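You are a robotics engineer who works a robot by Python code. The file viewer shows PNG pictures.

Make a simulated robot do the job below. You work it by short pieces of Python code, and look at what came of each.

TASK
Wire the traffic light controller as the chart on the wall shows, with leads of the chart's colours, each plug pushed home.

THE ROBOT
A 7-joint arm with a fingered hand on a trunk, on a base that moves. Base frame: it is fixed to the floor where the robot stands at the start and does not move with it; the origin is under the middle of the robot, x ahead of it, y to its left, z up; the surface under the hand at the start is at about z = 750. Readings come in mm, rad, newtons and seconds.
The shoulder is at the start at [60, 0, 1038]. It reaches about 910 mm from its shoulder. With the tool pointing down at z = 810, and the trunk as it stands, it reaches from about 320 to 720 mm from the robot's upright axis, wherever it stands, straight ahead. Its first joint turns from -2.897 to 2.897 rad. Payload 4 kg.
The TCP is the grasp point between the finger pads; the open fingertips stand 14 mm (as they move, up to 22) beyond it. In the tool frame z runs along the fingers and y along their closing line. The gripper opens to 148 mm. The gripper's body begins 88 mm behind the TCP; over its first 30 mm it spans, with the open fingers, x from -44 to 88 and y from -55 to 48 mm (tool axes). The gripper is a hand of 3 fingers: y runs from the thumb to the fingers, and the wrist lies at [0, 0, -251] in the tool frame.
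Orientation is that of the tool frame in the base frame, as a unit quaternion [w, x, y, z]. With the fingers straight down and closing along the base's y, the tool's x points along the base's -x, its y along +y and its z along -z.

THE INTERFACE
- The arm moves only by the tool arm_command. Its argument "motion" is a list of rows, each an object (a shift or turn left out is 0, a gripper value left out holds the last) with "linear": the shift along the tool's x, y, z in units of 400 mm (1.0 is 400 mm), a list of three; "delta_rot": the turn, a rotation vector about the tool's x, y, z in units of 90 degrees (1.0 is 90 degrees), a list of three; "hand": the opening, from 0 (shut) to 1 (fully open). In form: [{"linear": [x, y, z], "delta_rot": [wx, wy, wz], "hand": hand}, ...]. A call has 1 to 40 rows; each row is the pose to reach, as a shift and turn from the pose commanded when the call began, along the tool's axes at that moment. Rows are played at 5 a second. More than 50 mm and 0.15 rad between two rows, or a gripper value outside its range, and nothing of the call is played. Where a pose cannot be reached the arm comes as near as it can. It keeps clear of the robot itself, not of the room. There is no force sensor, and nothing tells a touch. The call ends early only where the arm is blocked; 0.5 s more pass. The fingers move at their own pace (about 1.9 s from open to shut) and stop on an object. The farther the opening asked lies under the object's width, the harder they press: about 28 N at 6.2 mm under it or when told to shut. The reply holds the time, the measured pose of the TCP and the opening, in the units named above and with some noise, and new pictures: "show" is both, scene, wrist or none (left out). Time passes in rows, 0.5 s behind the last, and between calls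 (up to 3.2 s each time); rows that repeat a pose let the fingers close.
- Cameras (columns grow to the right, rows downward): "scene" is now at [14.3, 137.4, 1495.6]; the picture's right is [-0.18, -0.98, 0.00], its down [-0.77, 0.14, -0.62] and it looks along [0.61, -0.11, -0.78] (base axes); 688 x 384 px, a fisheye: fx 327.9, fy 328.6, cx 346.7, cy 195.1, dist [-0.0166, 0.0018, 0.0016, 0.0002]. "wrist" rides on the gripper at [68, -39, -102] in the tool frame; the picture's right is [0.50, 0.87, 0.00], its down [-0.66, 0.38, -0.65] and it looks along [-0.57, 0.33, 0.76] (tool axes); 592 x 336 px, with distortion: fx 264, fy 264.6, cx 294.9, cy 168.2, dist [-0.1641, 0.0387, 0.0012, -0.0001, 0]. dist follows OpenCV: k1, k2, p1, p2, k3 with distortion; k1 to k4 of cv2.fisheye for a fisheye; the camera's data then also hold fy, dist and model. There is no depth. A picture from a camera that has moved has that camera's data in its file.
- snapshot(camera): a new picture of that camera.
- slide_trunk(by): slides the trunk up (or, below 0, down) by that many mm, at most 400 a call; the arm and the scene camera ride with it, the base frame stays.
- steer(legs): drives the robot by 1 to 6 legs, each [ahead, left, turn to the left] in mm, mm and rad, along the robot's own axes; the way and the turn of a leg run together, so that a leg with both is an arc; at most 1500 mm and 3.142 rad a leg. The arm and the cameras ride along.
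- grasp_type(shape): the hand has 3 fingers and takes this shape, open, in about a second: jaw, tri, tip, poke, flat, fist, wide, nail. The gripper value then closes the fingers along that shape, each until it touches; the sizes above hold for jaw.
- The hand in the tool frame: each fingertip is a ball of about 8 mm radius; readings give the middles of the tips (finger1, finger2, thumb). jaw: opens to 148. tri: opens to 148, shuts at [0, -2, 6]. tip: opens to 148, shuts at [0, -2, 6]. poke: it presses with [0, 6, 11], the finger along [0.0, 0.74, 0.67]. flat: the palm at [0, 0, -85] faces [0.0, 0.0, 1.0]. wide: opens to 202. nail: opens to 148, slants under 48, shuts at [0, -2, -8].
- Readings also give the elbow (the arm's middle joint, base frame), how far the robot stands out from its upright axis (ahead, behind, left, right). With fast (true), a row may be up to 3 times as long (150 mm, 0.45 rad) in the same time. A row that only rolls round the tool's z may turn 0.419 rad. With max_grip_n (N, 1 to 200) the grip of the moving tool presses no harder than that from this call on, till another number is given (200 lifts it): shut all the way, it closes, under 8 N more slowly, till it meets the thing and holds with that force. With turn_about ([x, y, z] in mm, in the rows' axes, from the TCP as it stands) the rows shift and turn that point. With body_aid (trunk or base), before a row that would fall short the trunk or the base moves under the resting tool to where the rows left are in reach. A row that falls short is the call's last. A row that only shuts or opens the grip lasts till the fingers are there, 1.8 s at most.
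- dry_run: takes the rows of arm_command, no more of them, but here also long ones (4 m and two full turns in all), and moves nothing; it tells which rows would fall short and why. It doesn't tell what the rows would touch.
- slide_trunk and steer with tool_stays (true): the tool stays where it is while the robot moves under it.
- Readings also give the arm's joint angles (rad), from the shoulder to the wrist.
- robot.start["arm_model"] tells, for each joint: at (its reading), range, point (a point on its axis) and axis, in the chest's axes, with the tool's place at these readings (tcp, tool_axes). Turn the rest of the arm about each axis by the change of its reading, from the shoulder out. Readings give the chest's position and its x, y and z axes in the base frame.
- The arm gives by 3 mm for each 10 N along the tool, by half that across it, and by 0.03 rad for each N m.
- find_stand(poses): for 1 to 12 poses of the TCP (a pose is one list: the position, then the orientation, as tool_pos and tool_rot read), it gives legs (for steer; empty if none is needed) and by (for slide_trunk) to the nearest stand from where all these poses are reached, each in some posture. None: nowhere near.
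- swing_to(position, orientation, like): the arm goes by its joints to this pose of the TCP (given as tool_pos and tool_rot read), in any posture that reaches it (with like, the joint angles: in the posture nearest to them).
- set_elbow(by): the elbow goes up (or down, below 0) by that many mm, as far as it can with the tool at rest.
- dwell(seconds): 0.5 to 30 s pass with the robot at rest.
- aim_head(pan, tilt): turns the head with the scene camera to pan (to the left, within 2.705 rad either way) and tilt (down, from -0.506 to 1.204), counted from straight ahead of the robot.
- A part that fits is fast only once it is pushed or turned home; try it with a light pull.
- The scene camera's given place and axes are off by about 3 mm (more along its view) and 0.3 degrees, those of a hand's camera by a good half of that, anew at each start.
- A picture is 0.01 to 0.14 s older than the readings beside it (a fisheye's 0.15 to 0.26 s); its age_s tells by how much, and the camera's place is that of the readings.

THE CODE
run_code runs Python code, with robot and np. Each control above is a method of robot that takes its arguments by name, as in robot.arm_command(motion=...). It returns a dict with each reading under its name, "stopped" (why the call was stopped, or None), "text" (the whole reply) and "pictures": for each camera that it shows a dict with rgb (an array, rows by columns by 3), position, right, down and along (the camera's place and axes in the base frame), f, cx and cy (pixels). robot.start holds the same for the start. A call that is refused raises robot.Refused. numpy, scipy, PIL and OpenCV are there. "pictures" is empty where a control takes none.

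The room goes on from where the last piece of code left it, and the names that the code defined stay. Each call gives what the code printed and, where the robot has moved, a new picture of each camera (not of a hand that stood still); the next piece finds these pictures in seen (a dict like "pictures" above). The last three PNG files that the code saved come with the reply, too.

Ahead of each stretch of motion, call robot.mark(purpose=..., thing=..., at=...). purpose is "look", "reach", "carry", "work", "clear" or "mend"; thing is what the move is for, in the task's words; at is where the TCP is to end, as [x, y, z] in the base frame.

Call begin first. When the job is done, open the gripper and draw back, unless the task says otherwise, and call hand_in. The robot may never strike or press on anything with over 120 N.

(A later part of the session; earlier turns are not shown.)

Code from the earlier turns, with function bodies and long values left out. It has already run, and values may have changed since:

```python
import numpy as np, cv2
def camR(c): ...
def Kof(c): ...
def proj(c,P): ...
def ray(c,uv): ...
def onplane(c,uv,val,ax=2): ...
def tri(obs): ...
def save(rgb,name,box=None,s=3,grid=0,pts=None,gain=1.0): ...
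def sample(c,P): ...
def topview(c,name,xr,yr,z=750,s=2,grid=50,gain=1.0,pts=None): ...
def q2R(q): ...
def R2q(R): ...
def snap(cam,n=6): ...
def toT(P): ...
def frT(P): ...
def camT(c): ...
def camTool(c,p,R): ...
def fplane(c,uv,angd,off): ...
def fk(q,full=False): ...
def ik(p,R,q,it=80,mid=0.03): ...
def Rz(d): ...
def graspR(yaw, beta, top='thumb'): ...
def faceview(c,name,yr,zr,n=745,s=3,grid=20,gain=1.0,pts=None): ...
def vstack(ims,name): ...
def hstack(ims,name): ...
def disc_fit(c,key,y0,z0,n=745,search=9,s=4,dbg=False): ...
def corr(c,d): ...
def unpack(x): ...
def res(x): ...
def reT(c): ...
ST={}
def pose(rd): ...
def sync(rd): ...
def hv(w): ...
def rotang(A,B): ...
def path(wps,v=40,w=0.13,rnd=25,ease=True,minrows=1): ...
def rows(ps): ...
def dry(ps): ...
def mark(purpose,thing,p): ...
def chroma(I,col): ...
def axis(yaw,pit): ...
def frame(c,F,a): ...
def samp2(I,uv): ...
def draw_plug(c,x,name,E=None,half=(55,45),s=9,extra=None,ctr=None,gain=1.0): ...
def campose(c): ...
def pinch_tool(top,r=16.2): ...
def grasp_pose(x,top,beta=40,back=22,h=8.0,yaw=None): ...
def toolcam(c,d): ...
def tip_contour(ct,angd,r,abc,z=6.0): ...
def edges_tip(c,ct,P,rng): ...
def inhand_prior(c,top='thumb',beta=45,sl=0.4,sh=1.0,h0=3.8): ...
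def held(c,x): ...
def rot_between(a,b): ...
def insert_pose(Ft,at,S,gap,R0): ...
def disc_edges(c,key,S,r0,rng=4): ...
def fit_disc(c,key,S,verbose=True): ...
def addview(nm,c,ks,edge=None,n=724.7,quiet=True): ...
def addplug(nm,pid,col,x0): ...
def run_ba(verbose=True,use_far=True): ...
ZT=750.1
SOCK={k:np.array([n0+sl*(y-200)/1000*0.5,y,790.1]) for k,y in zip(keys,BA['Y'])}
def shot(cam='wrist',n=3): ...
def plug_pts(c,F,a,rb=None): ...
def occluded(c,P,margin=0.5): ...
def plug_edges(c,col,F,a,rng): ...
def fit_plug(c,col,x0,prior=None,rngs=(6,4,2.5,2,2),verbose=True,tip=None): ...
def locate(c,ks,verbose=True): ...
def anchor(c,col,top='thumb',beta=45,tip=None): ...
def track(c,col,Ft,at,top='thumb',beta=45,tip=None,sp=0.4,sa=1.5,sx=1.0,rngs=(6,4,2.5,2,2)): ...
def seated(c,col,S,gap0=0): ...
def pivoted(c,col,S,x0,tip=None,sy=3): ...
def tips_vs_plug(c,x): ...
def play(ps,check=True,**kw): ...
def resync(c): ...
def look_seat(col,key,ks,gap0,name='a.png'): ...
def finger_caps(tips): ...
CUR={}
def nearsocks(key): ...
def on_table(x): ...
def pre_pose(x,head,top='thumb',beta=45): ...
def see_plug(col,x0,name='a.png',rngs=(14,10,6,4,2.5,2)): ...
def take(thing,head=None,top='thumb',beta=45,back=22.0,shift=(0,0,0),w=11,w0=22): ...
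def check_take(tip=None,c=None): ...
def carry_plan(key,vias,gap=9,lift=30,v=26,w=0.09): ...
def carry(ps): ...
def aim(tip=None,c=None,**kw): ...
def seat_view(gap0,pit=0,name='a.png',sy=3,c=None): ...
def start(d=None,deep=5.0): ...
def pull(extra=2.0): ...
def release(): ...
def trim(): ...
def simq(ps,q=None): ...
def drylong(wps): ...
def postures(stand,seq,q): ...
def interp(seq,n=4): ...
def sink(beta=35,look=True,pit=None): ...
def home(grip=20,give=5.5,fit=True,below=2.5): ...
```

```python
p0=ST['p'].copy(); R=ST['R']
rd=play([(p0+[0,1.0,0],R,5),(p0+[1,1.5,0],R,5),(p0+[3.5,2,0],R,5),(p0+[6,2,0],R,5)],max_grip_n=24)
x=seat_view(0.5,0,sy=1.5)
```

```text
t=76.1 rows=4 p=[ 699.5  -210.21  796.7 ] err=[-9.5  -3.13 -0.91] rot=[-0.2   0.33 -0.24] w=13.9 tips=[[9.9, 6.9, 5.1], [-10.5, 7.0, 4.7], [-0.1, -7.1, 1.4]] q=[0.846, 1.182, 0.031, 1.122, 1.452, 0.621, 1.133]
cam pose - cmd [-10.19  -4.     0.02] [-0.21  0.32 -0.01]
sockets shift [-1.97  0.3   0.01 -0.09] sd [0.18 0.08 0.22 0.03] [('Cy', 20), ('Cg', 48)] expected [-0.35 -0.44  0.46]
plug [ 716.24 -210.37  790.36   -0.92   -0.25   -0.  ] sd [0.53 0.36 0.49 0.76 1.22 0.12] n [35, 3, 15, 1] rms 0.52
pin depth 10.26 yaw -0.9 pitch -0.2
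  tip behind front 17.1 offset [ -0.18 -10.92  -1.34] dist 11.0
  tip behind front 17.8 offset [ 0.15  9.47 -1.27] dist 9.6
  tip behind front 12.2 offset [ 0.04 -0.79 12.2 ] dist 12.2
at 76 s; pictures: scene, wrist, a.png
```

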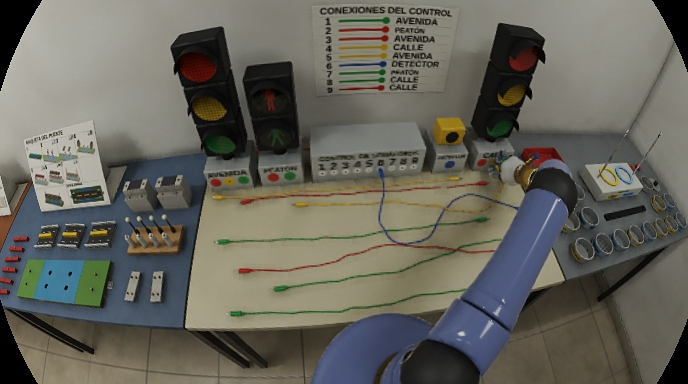

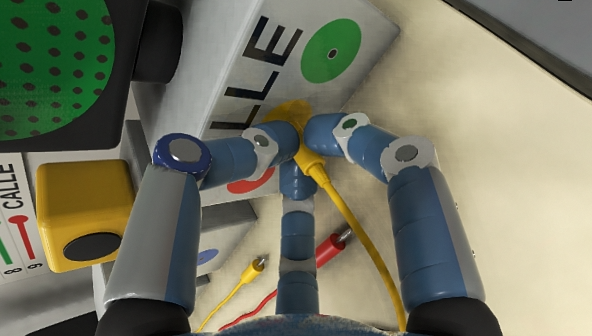

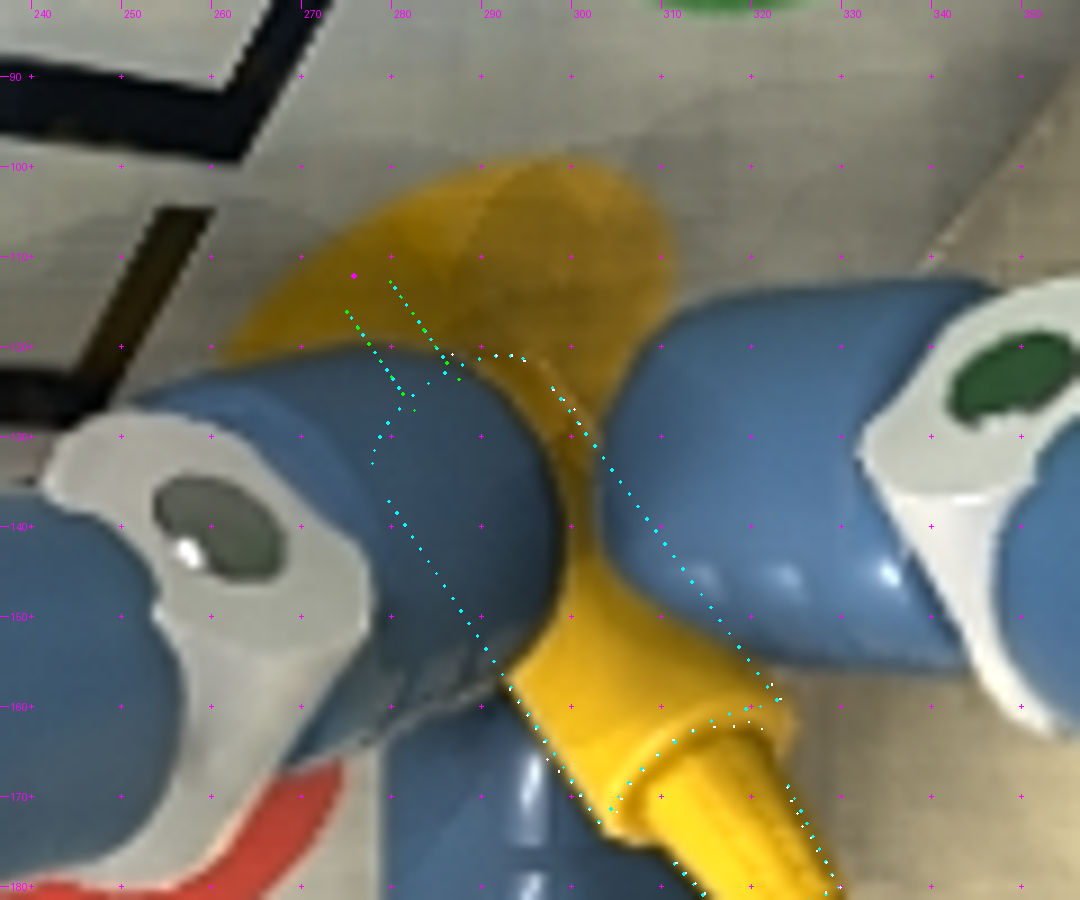

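```python
p0=ST['p']+[-10.3,-1.85,0.75]; R=ST['R']
mark('mend',CUR['thing']+' pushed home in socket Cy',p0+[4,0,0])
rd=play([(0.5*(p0+ST['p']),R,5),(p0,R,5)]+[(p0+[t,-0.4,-0.28*min(t,4)],R,5) for t in (2,4,6,8)])
x=seat_view(0.5,0,sy=1.5)
```

```text
t=77.5 rows=6 p=[ 699.45 -210.65  796.5 ] err=[-7.25 -1.32 -0.74] rot=[-0.2   0.07  0.01] w=13.6 tips=[[9.9, 6.9, 5.1], [-10.5, 7.0, 4.7], [-0.1, -7.1, 1.4]] q=[0.85, 1.187, 0.033, 1.117, 1.449, 0.628, 1.134]
cam pose - cmd [-7.06 -2.57 -0.96] [-0.11  0.19  0.04]
sockets shift [-1.3  -0.13 -1.2  -0.08] sd [0.17 0.08 0.21 0.03] [('Cy', 20), ('Cg', 48)] expected [ 0.09 -0.62 -0.11]
plug [ 717.34 -210.92  789.     -0.33    0.44   -0.02] sd [0.52 0.36 0.48 0.77 1.24 0.12] n [35, 3, 16, 0] rms 0.52
pin depth 10.7 yaw -0.3 pitch 0.4
  tip behind front 17.5 offset [ -0.05 -10.99  -1.15] dist 11.1
  tip behind front 18.0 offset [ 0.06  9.4  -1.04] dist 9.5
  tip behind front 12.4 offset [-0.1  -0.94 12.36] dist 12.4
at 77 s; pictures: scene, wrist, a.png
```

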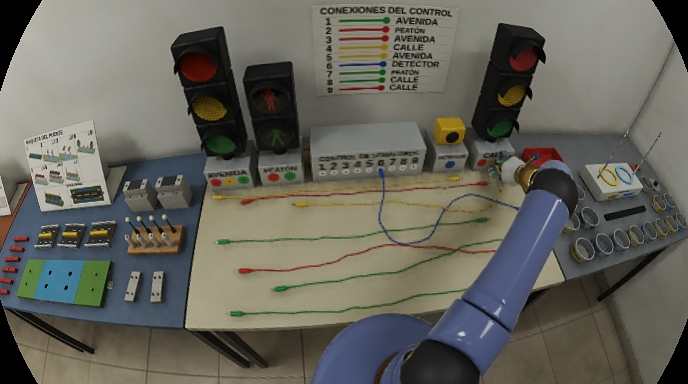

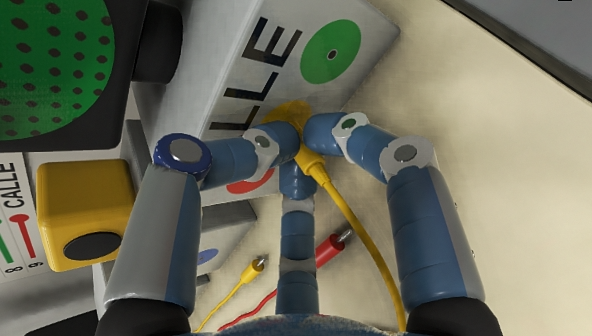

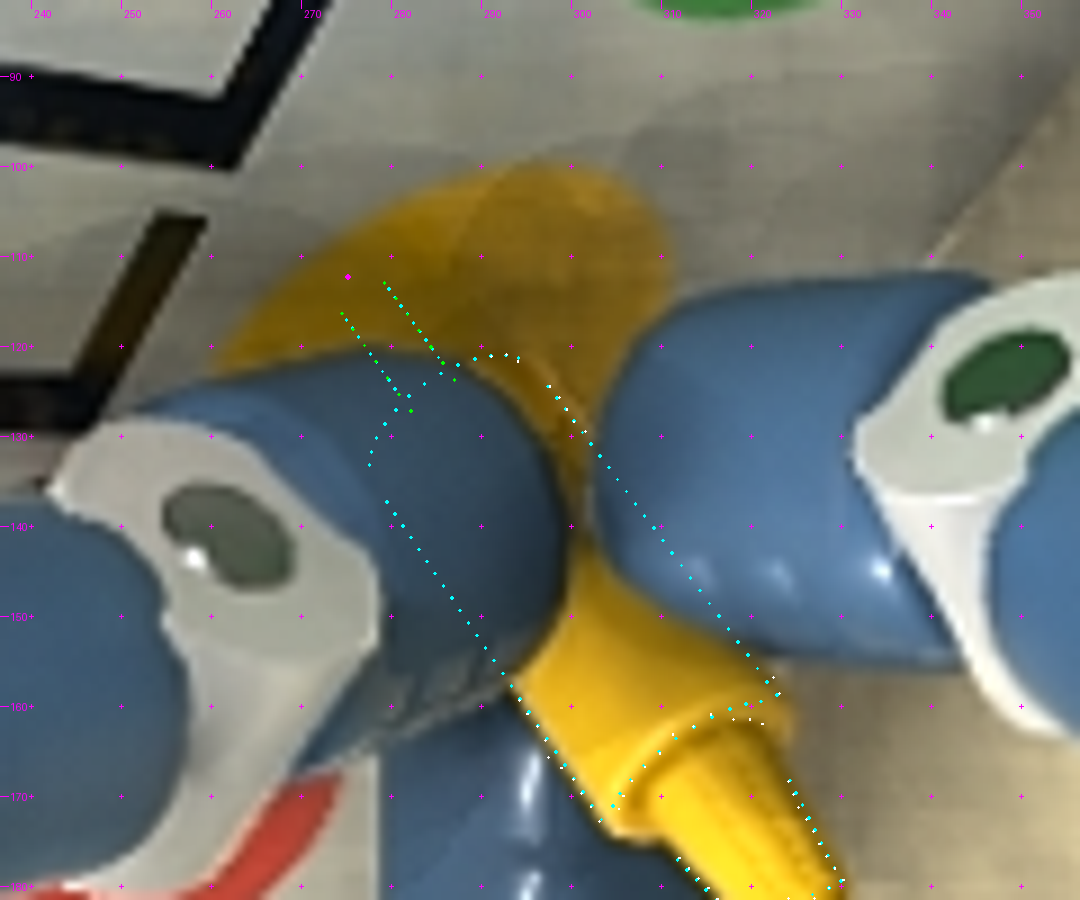

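```python
p0=ST['p'].copy(); R=ST['R']
rd=play([(p0+np.array(d),R,5) for d in ([0,0,-1.2],[0,0.8,-1.8],[0,0,-2.6],[0,-0.9,-1.8],[0,0,-1.4])])
x=seat_view(0.5,0,sy=1.5)
```

```text
t=78.5 rows=5 p=[ 702.4  -211.17  797.5 ] err=[-4.29 -1.84  1.66] rot=[-0.2  -0.12  0.08] w=13.9 tips=[[9.2, 5.8, 5.0], [-10.5, 7.0, 4.7], [-0.1, -7.1, 1.4]] q=[0.85, 1.192, 0.037, 1.108, 1.452, 0.627, 1.131]
cam pose - cmd [-4.36 -2.23 -0.26] [-0.08 -0.05  0.09]
sockets shift [-1.08  0.15 -0.99 -0.1 ] sd [0.08 0.07 0.11 0.03] [('Cy', 18), ('Cg', 48), ('Cr', 22)] expected [-0.04 -0.2  -0.96]
plug [ 721.03 -210.76  789.15   -0.87    2.33    0.02] sd [0.54 0.34 0.47 0.94 1.5  0.13] n [32, 2, 16, 0] rms 0.5
pin depth 14.16 yaw -0.9 pitch 2.3
  tip behind front 17.8 offset [ -0.14 -10.28  -0.46] dist 10.3
  tip behind front 19.1 offset [ 0.19  9.4  -1.24] dist 9.5
  tip behind front 13.0 offset [-0.5  -0.88 11.97] dist 12.0
at 79 s; pictures: scene, wrist, a.png
```

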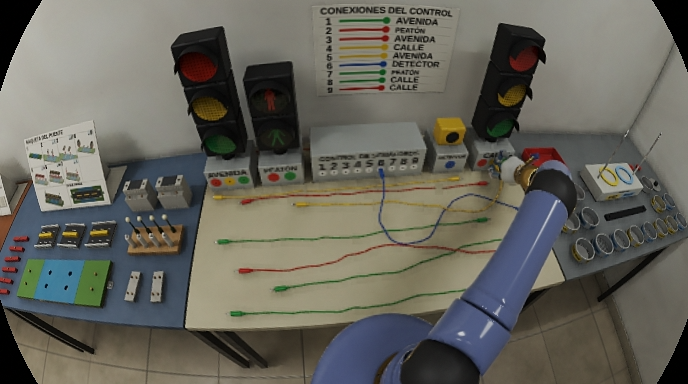

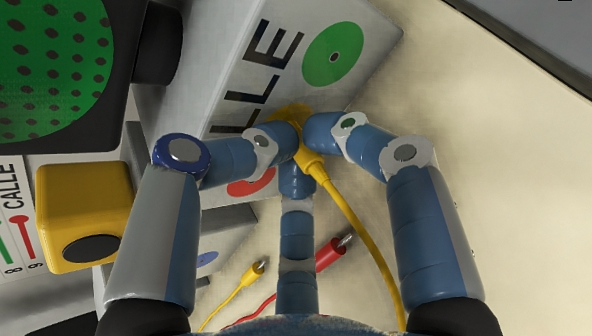

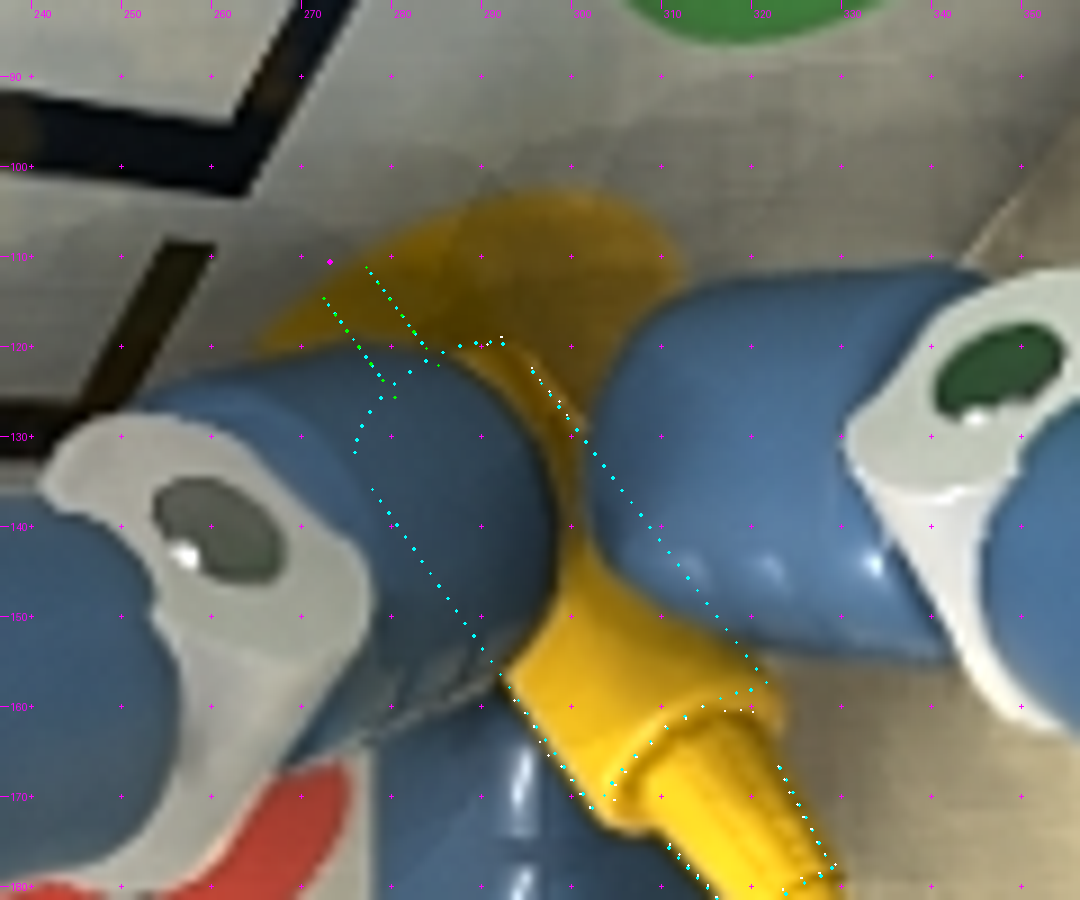

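```python
def pull_release(give=None,extra=1.8,w=5):
    c=CUR['cs']
    if give is None: give=-0.5*((c['tp']-c['cp'])[0]+(c['rp']-c['cp'])[0])+(CUR['ca']['tp']+CUR['ca']['rp']-2*CUR['ca']['cp'])[0]/2
    p0=ST['p'].copy(); R=ST['R']; b=min(give,7)+extra; print('give',round(give,1)); dz=0.28*min(give,7)
    mark('work','light pull on '+CUR['thing'],p0+[-b,0,dz])
    play([(p0+[-0.5*b,0,0.5*dz],R,w),(p0+[-b,0,dz],R,w)])
    p0=ST['p'].copy(); mark('clear',CUR['thing']+' in socket '+CUR['key'],p0+[-20,0,26])
    play([(p0+[1,0,0],R,22),(p0+[-1,0,4],R,22),(p0+[-8,0,14],R,22),(p0+[-20,0,26],R,22)]); return seat_view(0.3,2,sy=1.5)
x=pull_release(give=4.7)
SW=shot('scene',4); topview(SW,'b.png',(280,760),(-330,740),z=755,s=1.5,gain=1.3)
```

```text
give 4.7
t=79.2 rows=2 p=[ 700.71 -210.62  796.5 ] err=[ 0.52 -1.29 -0.66] rot=[-0.13 -0.29  0.01] w=13.9 tips=[[9.2, 5.8, 5.0], [-10.0, 5.9, 4.7], [-0.3, -8.0, 1.5]] q=[0.853, 1.185, 0.04, 1.122, 1.457, 0.627, 1.119]
t=80.4 rows=4 p=[ 678.88 -211.48  823.  ] err=[-1.32 -2.15 -0.16] rot=[-0.2  -0.12  0.08] w=21.3 tips=[[16.8, 8.9, 6.3], [-15.3, 9.3, 6.3], [-0.2, -16.5, 5.2]] q=[0.885, 1.086, 0.045, 1.241, 1.463, 0.639, 1.086]
cam pose - cmd [-2.24 -0.15  0.13] [-0.16 -0.06  0.14]
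sockets shift [-2.09  1.82 -0.13 -0.11] sd [0.11 0.07 0.14 0.03] [('Cy', 38), ('Cg', 48), ('Cr', 24)] expected [-0.46  1.    0.14]
plug [ 718.6  -208.87  790.15   -0.03   -1.21   -0.11] sd [0.56 0.31 0.53 1.39 2.5  0.13] n [38, 9, 0, 0] rms 0.43
pin depth 12.75 yaw -0.0 pitch -1.2
  tip behind front 41.0 offset [  0.44 -17.46  21.41] dist 27.6
  tip behind front 41.3 offset [ 0.45 14.64 20.99] dist 25.6
  tip behind front 27.9 offset [ 0.91 -0.36 43.09] dist 43.1
at 80 s; pictures: scene, wrist, a.png, b.png
```

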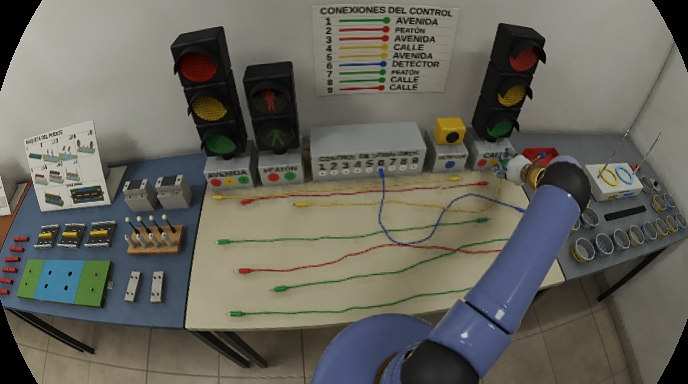

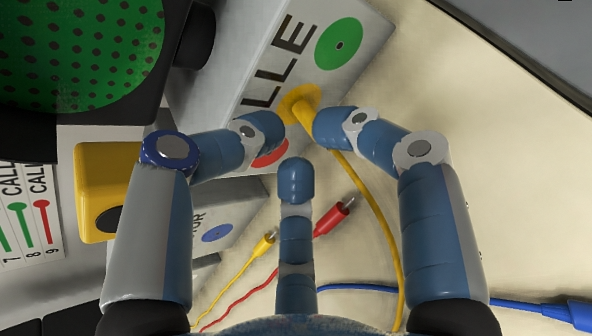

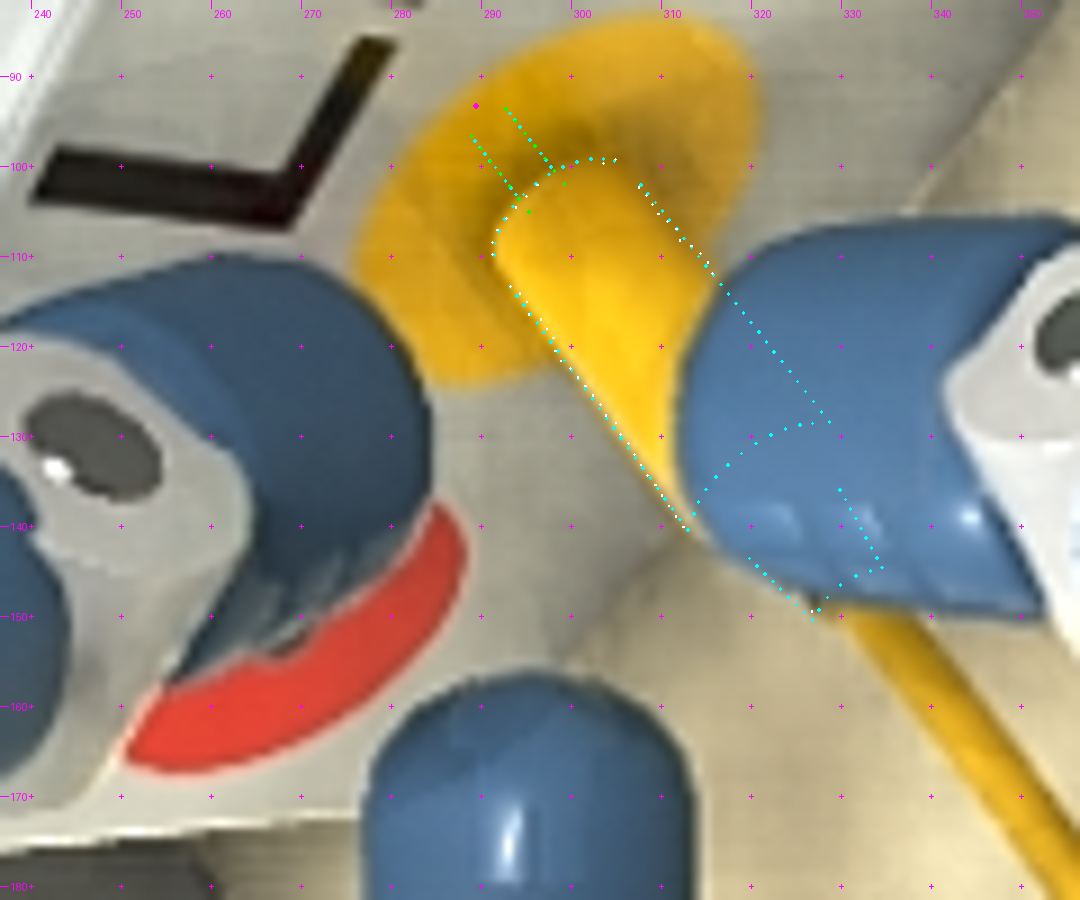

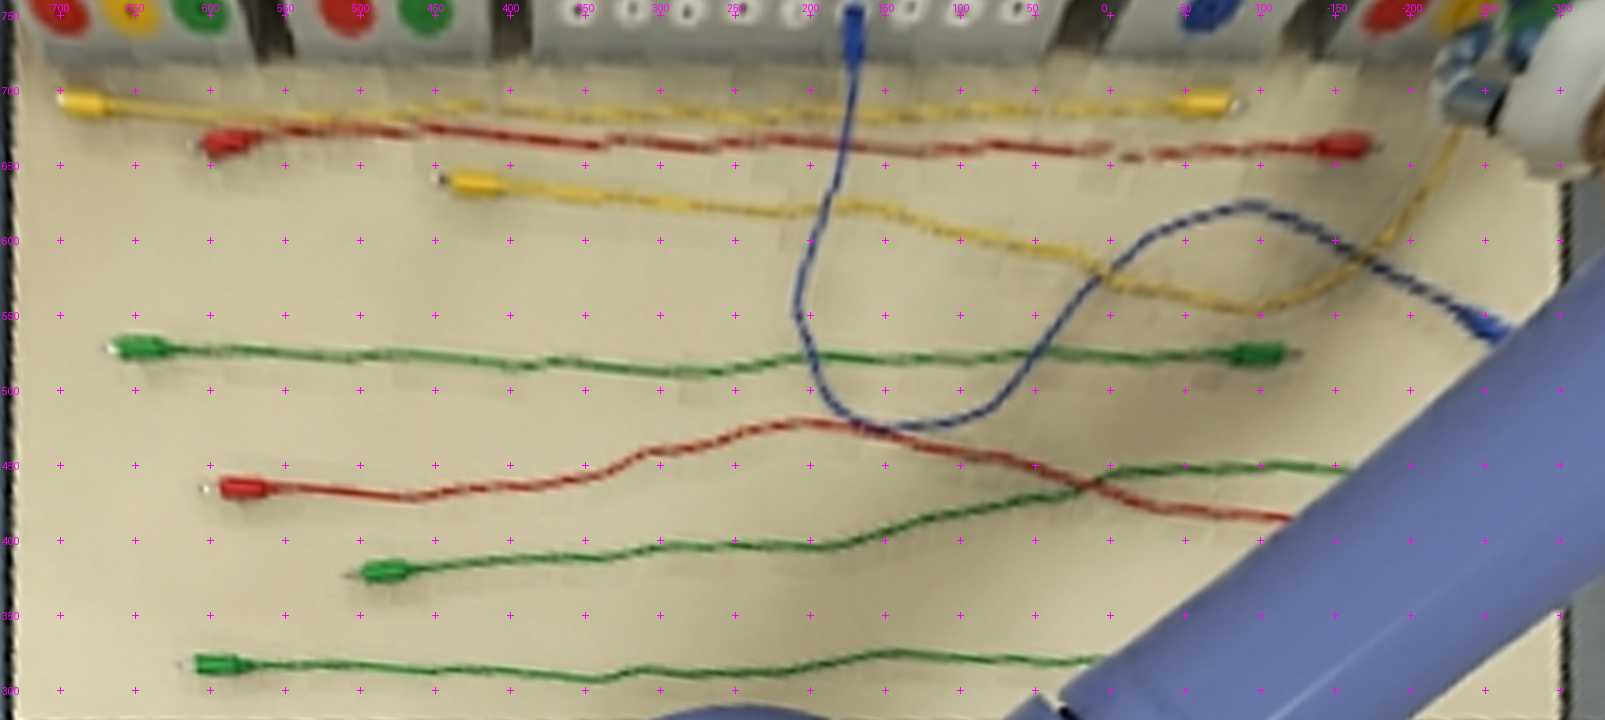

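```python
def goto_pre(col,thing,xg,vias,head=None,top='thumb',v=40,w=0.13,beta=45):
    xg=np.array(xg,float); pB,Rg=pre_pose(xg,xg[3] if head is None else head,top,beta)
    ps=path([(np.array(p,float),graspR(h,b,t[0] if t else top),22) for p,h,b,*t in vias]+[(pB,Rg,22)],v=v,w=w,rnd=40)
    mark('reach',thing,pB); play(ps); CUR['ks']=None
    return see_plug(col,xg)
def check_seat(c,col,key,ks,name='b.png',half=(45,40),s=10):
    tS=locate(c,ks); S=SOCK[key]+tS
    x0=np.r_[S-[0.3,0,0],0,1.5]
    x,E=fit_plug(c,col,x0,prior=lambda x:[(x[1]-S[1])/0.35,(x[2]-S[2])/0.35,x[3]/1.5,(x[4]-1.5)/1.5],rngs=(5,4,2.5,2))
    print(key,'gap to the face',round(S[0]-x[0],2))
    return draw_plug(c,x,name,E,half=half,s=s,gain=1.3,ctr=proj(c,x[:3]-[15,0,0])[0])
c,x=goto_pre('red','red lead, right plug',[663,-172,756,-89,0],[((650,-190,835),-20,42),((650,-135,820),-75,45)],head=-85)
check_seat(c,'yellow','Cy',['Cg','Cy','Cr'])
```

```text
t=83.8 rows=14 p=[ 659.81 -137.63  793.9 ] err=[-1.7  -0.31 -0.74] rot=[ 0.08 -0.15  0.01] w=21.4 tips=[[16.8, 8.9, 6.3], [-15.6, 8.2, 6.1], [-0.1, -18.9, 6.0]] q=[0.031, 1.166, -0.552, 1.215, 2.71, -0.614, 1.618]
cam pose - cmd [-1.11  0.38 -0.68] [ 0.15 -0.17  0.1 ]
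plug [ 660.96 -166.94  755.99  -90.3    -0.18   -0.08] sd [0.21 0.25 0.39 0.46 0.69 0.13] n [33, 13, 5, 18] rms 0.31
sockets shift [-1.02  1.78 -0.47 -0.1 ] sd [0.13 0.13 0.11 0.03] [('Cg', 48), ('Cy', 18), ('Cr', 24)] expected [0.29 0.34 0.03]
plug [ 720.74 -209.58  790.      1.47    1.38    0.05] sd [0.49 0.26 0.25 0.8  0.71 0.08] n [66, 5, 16, 0] rms 0.46
Cy gap to the face 0.19
at 84 s; pictures: scene, wrist, a.png, b.png
```

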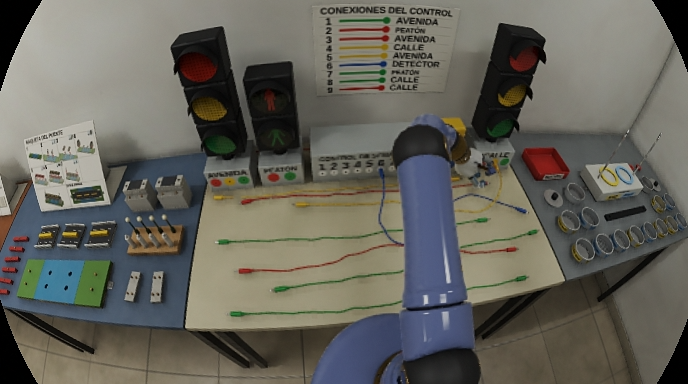

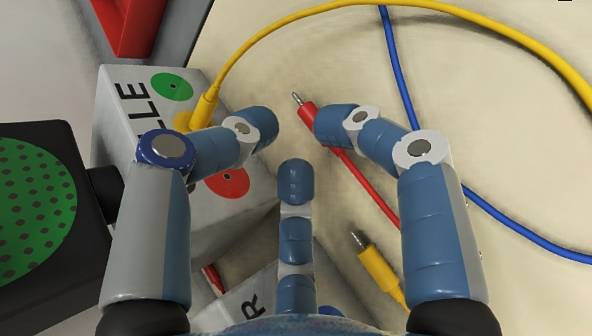

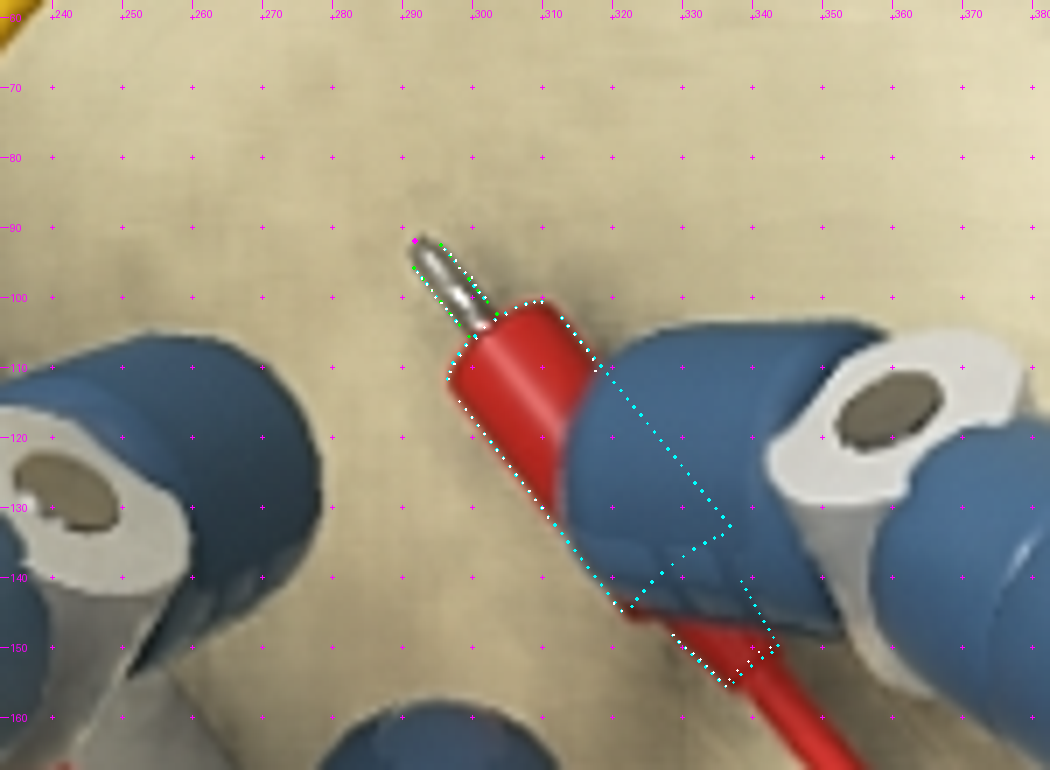

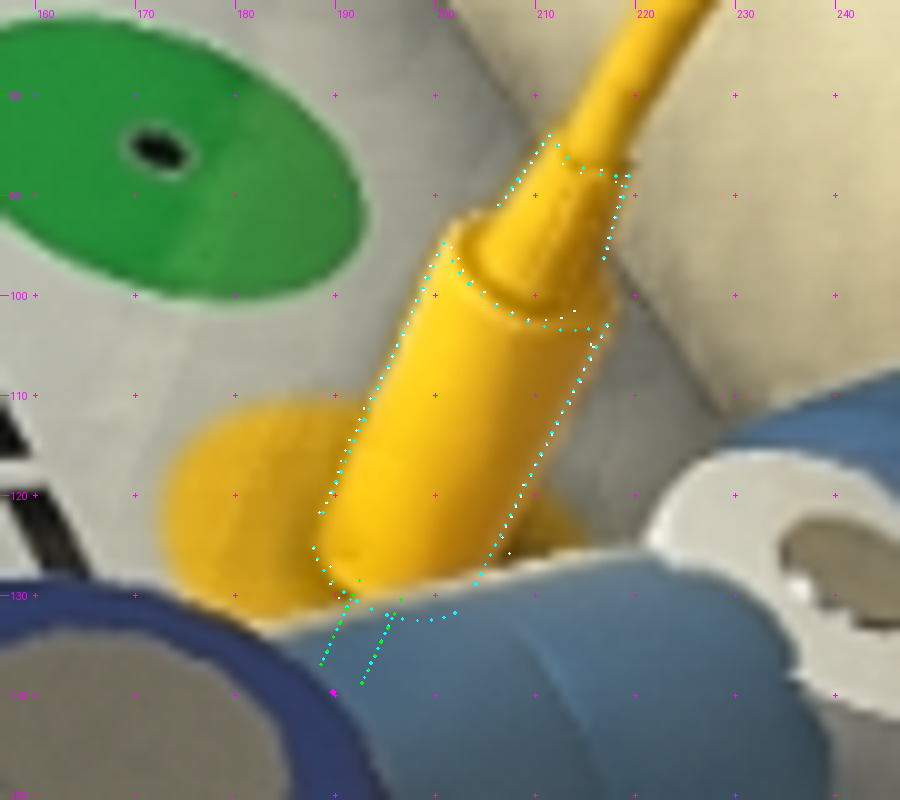

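```python
for k in ('Cr','Cy','Cg'): SOCK[k]=SOCK[k]+[-1.1,0.8,-0.1]
x=take('red lead, right plug',head=-89)
ps=carry_plan('Cr',[((620,-215,835),-60,45),((615,-200,835),-15,45)],lift=40); dry(ps)
```

```text
t=86.1 rows=7 p=[ 662.19 -147.62  767.2 ] err=[-0.02 -0.89 -0.01] rot=[ 0.05 -0.08 -0.04] w=11.8 tips=[[12.0, 4.4, 5.7], [-11.5, 4.7, 5.6], [0.4, -12.9, 5.1]] q=[0.152, 1.23, -0.374, 1.077, 2.519, -0.737, 1.765]
cam pose - cmd [-0.55 -0.78  1.05] [ 0.06 -0.21  0.02]
plug [ 661.9  -168.89  756.54  -89.79    0.5    -0.09] sd [0.28 0.25 0.45 0.41 0.62 0.1 ] n [39, 6, 14, 12] rms 0.39
in hand: front 21.6 ahead of pinch, lat 0.1, up -3.2, yaw -0.8, pitch 0.6
  tip behind front 20.3 offset [-12.12  -0.     4.7 ] dist 13.0
  tip behind front 20.9 offset [11.38  0.08  4.65] dist 12.3
  tip behind front 8.5 offset [-0.4   0.15 17.29] dist 17.3
24 rows; every row is in reach
fingertips at the last pose, as now bent (base frame): [[572.0, -400.0, 793.0], [581.0, -376.0, 793.0], [589.0, -393.0, 806.0]]
at 86 s; pictures: scene, wrist, a.png
```

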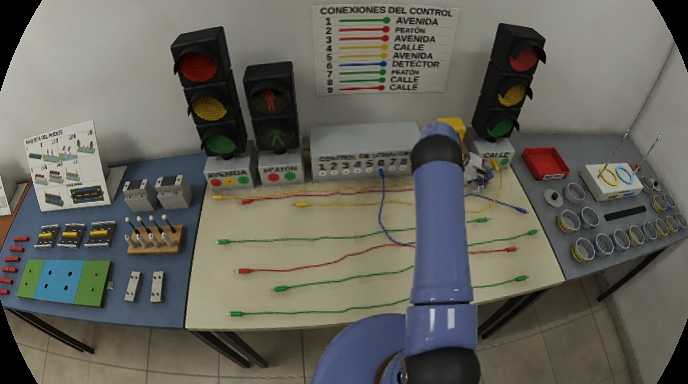

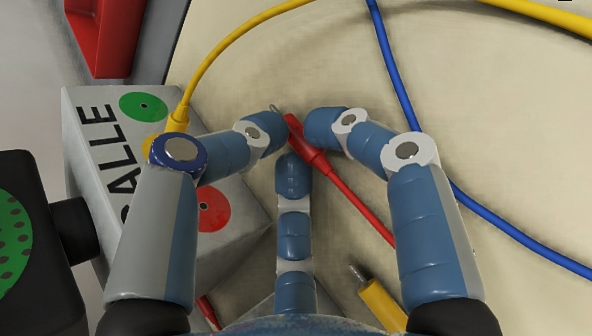

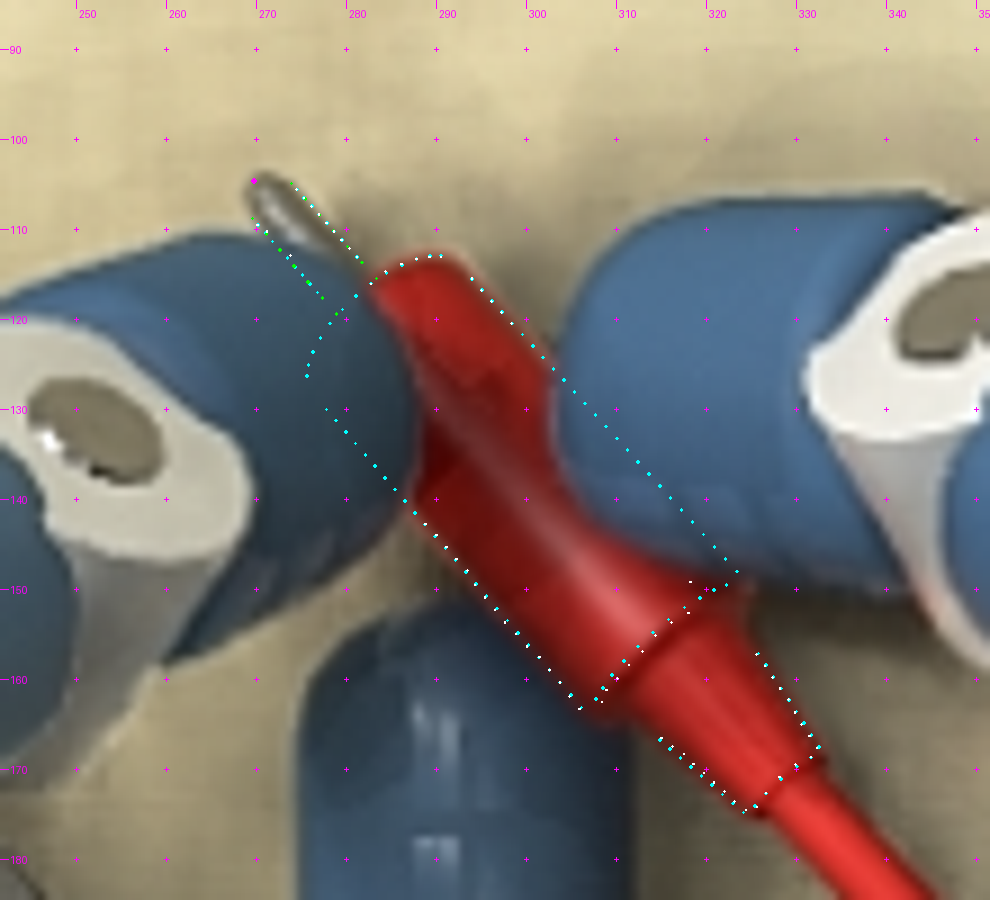

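```python
ps=[(ST['p']+[0,0,-1.7],ST['R'],11)]*2+ps
d=carry(ps)
```

```text
t=91.8 rows=26 p=[ 675.32 -166.88  801.  ] err=[-0.5  -1.59 -0.9 ] rot=[ 0.06  0.01 -0.02] w=10.8 tips=[[12.6, 6.9, 6.8], [-11.6, 6.9, 6.2], [-0.2, -14.1, 6.6]] q=[0.475, 1.098, -0.515, 1.316, 1.651, 0.827, 1.272]
cam pose - cmd [-0.   -0.96 -0.75] [-0.01  0.09  0.11]
sockets shift [ 0.36  0.13 -0.21 -0.1 ] sd [0.18 0.11 0.23 0.03] [('Cr', 44), ('Cy', 29)] expected [0.25 0.32 0.07]
plug [ 696.48 -166.87  789.54    1.23    2.51   -0.03] sd [0.19 0.25 0.44 0.56 0.95 0.09] n [45, 7, 12, 10] rms 0.62
in hand: front 21.3 ahead of pinch, lat -1.1, up -3.4, yaw 0.3, pitch 3.2
hole - pin tip [10.69  1.52 -0.36] plug yaw,pitch [1.23 2.51]
at 92 s; pictures: scene, wrist, a.png
```

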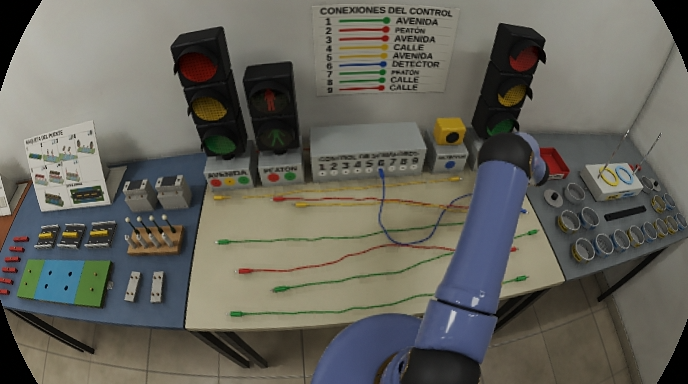

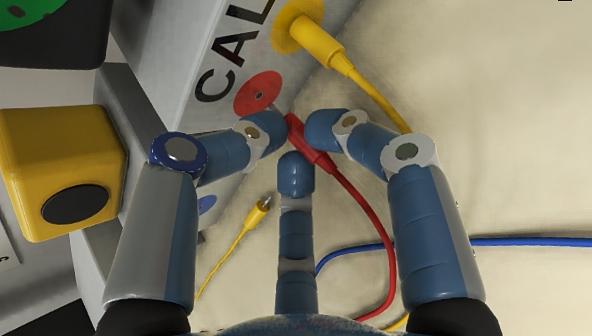

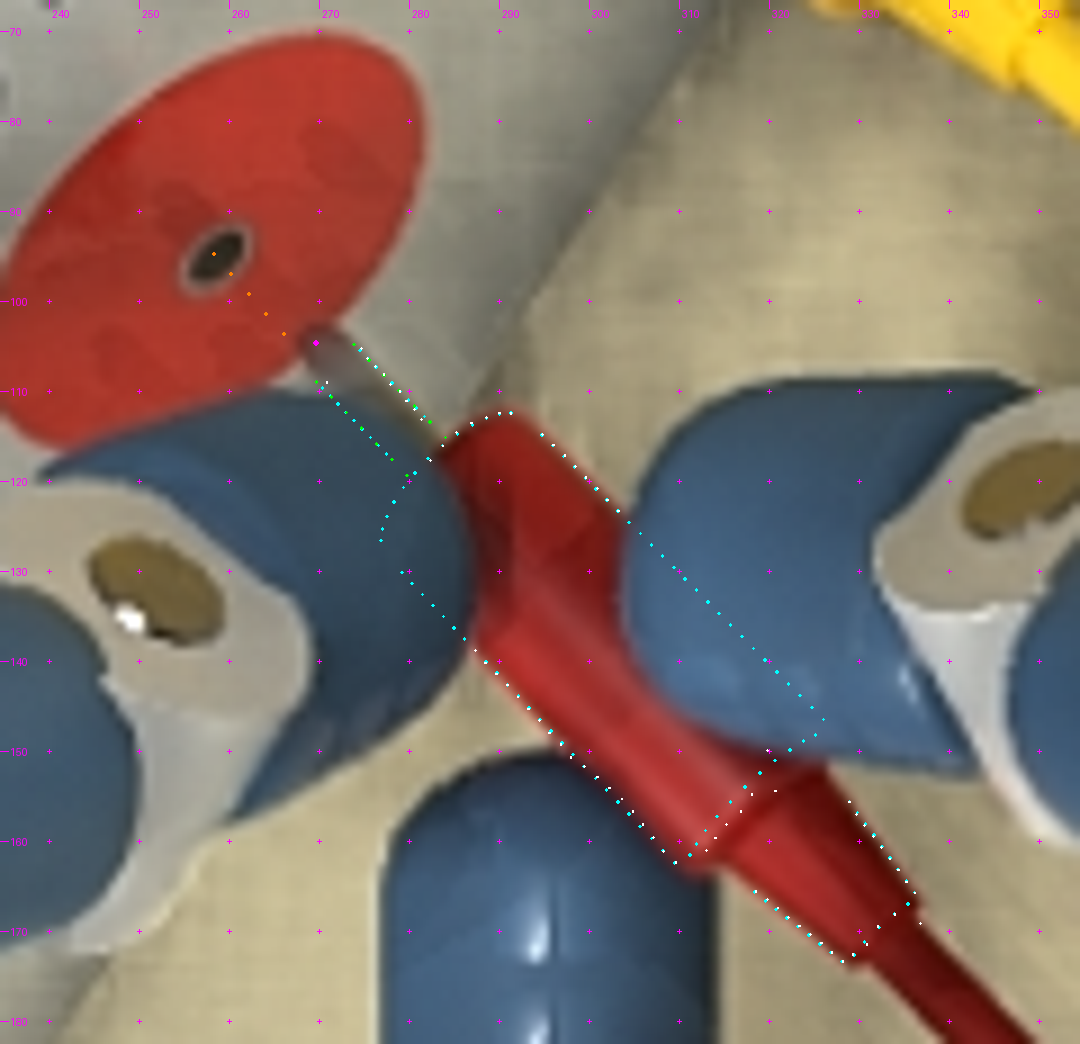

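```python
x=start([10.2,1.05,0.25],deep=4.3)
```

```text
t=93.5 rows=6 p=[ 689.98 -165.34  800.4 ] err=[-0.34 -1.1  -1.75] rot=[-0.13  0.01  0.01] w=11.5 tips=[[7.6, 5.9, 3.2], [-8.1, 5.5, 4.2], [-0.2, -14.1, 6.6]] q=[0.466, 1.121, -0.513, 1.264, 1.635, 0.813, 1.319]
cam pose - cmd [-0.87 -0.49 -0.81] [0.06 0.08 0.09]
sockets shift [-0.12  0.38  0.08 -0.08] sd [0.15 0.08 0.23 0.03] [('Cr', 28), ('Cy', 42)] expected [-0.27  0.31  0.47]
plug [ 664.37 -164.79  790.08   -0.      0.      0.  ] sd [0. 0. 0. 0. 0. 0.] n [0, 0, 0, 0] rms 0.0
pin depth -42.32 yaw -0.0 pitch 0.0
  tip behind front -23.2 offset [-0.   -7.55  4.83] dist 9.0
  tip behind front -24.0 offset [-0.    8.16  4.42] dist 9.3
  tip behind front -39.8 offset [-0.    0.49 16.4 ] dist 16.4
at 94 s; pictures: scene, wrist, a.png
```

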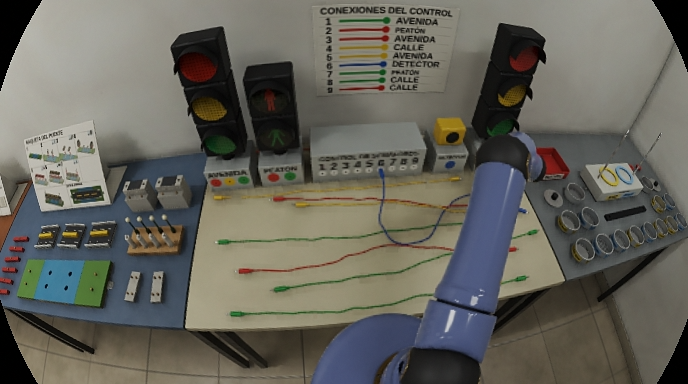

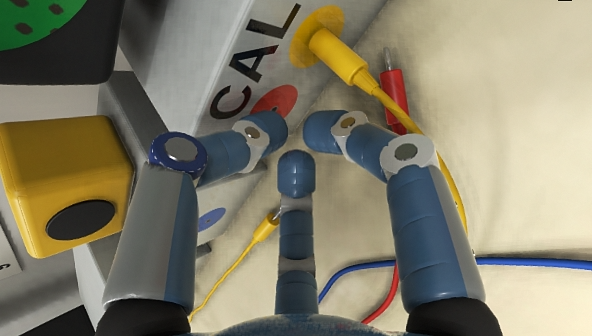

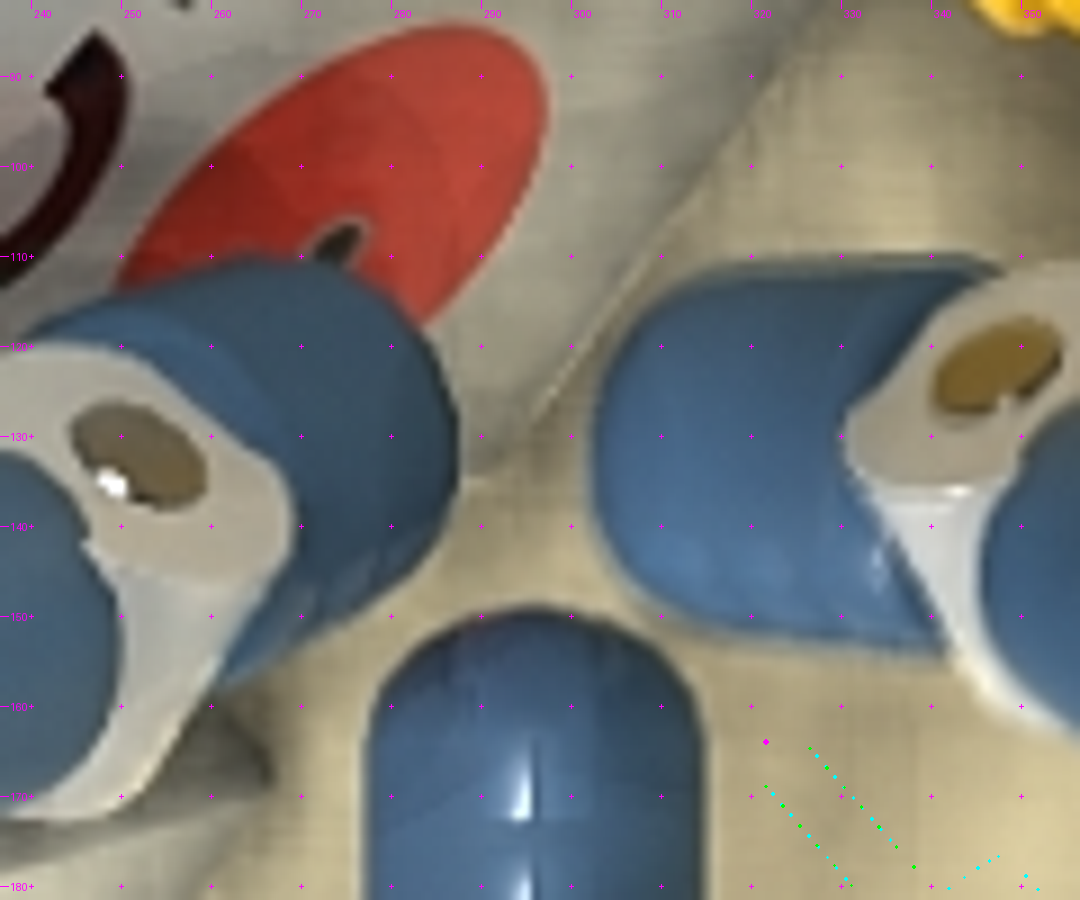

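```python
c=CUR['cs']
Pq=onplane(c,[(391,70),(399,132)],ZT+6); print(Pq); dd=Pq[0]-Pq[1]
x0=np.r_[Pq[0],np.degrees(np.arctan2(dd[1],dd[0])),0]
x,E=fit_plug(c,'red',x0,prior=on_table,rngs=(8,6,4,2.5,2)); xfall=x
draw_plug(c,x,'a.png',E,half=(70,70),s=7)
topview(c,'b.png',(540,730),(-300,-40),z=754,s=5,grid=20)
check_seat(c,'yellow','Cy',['Cy','Cr'],name='c.png')
```

```text
[[ 692.54 -216.59  756.1 ]
 [ 666.27 -195.25  756.1 ]]
plug [ 692.22 -215.63  756.23  -37.49    0.06   -0.  ] sd [0.15 0.11 0.39 0.34 0.95 0.09] n [61, 13, 8, 10] rms 0.59
sockets shift [-0.12  0.38  0.08 -0.08] sd [0.15 0.08 0.23 0.03] [('Cy', 42), ('Cr', 28)] expected [-0.27  0.31  0.47]
plug [ 719.64 -209.9   789.99   -0.17   -0.15    0.2 ] sd [0.27 0.1  0.33 0.26 0.81 0.09] n [70, 10, 16, 0] rms 0.48
Cy gap to the face 1.09
at 94 s; pictures: a.png, b.png, c.png
```

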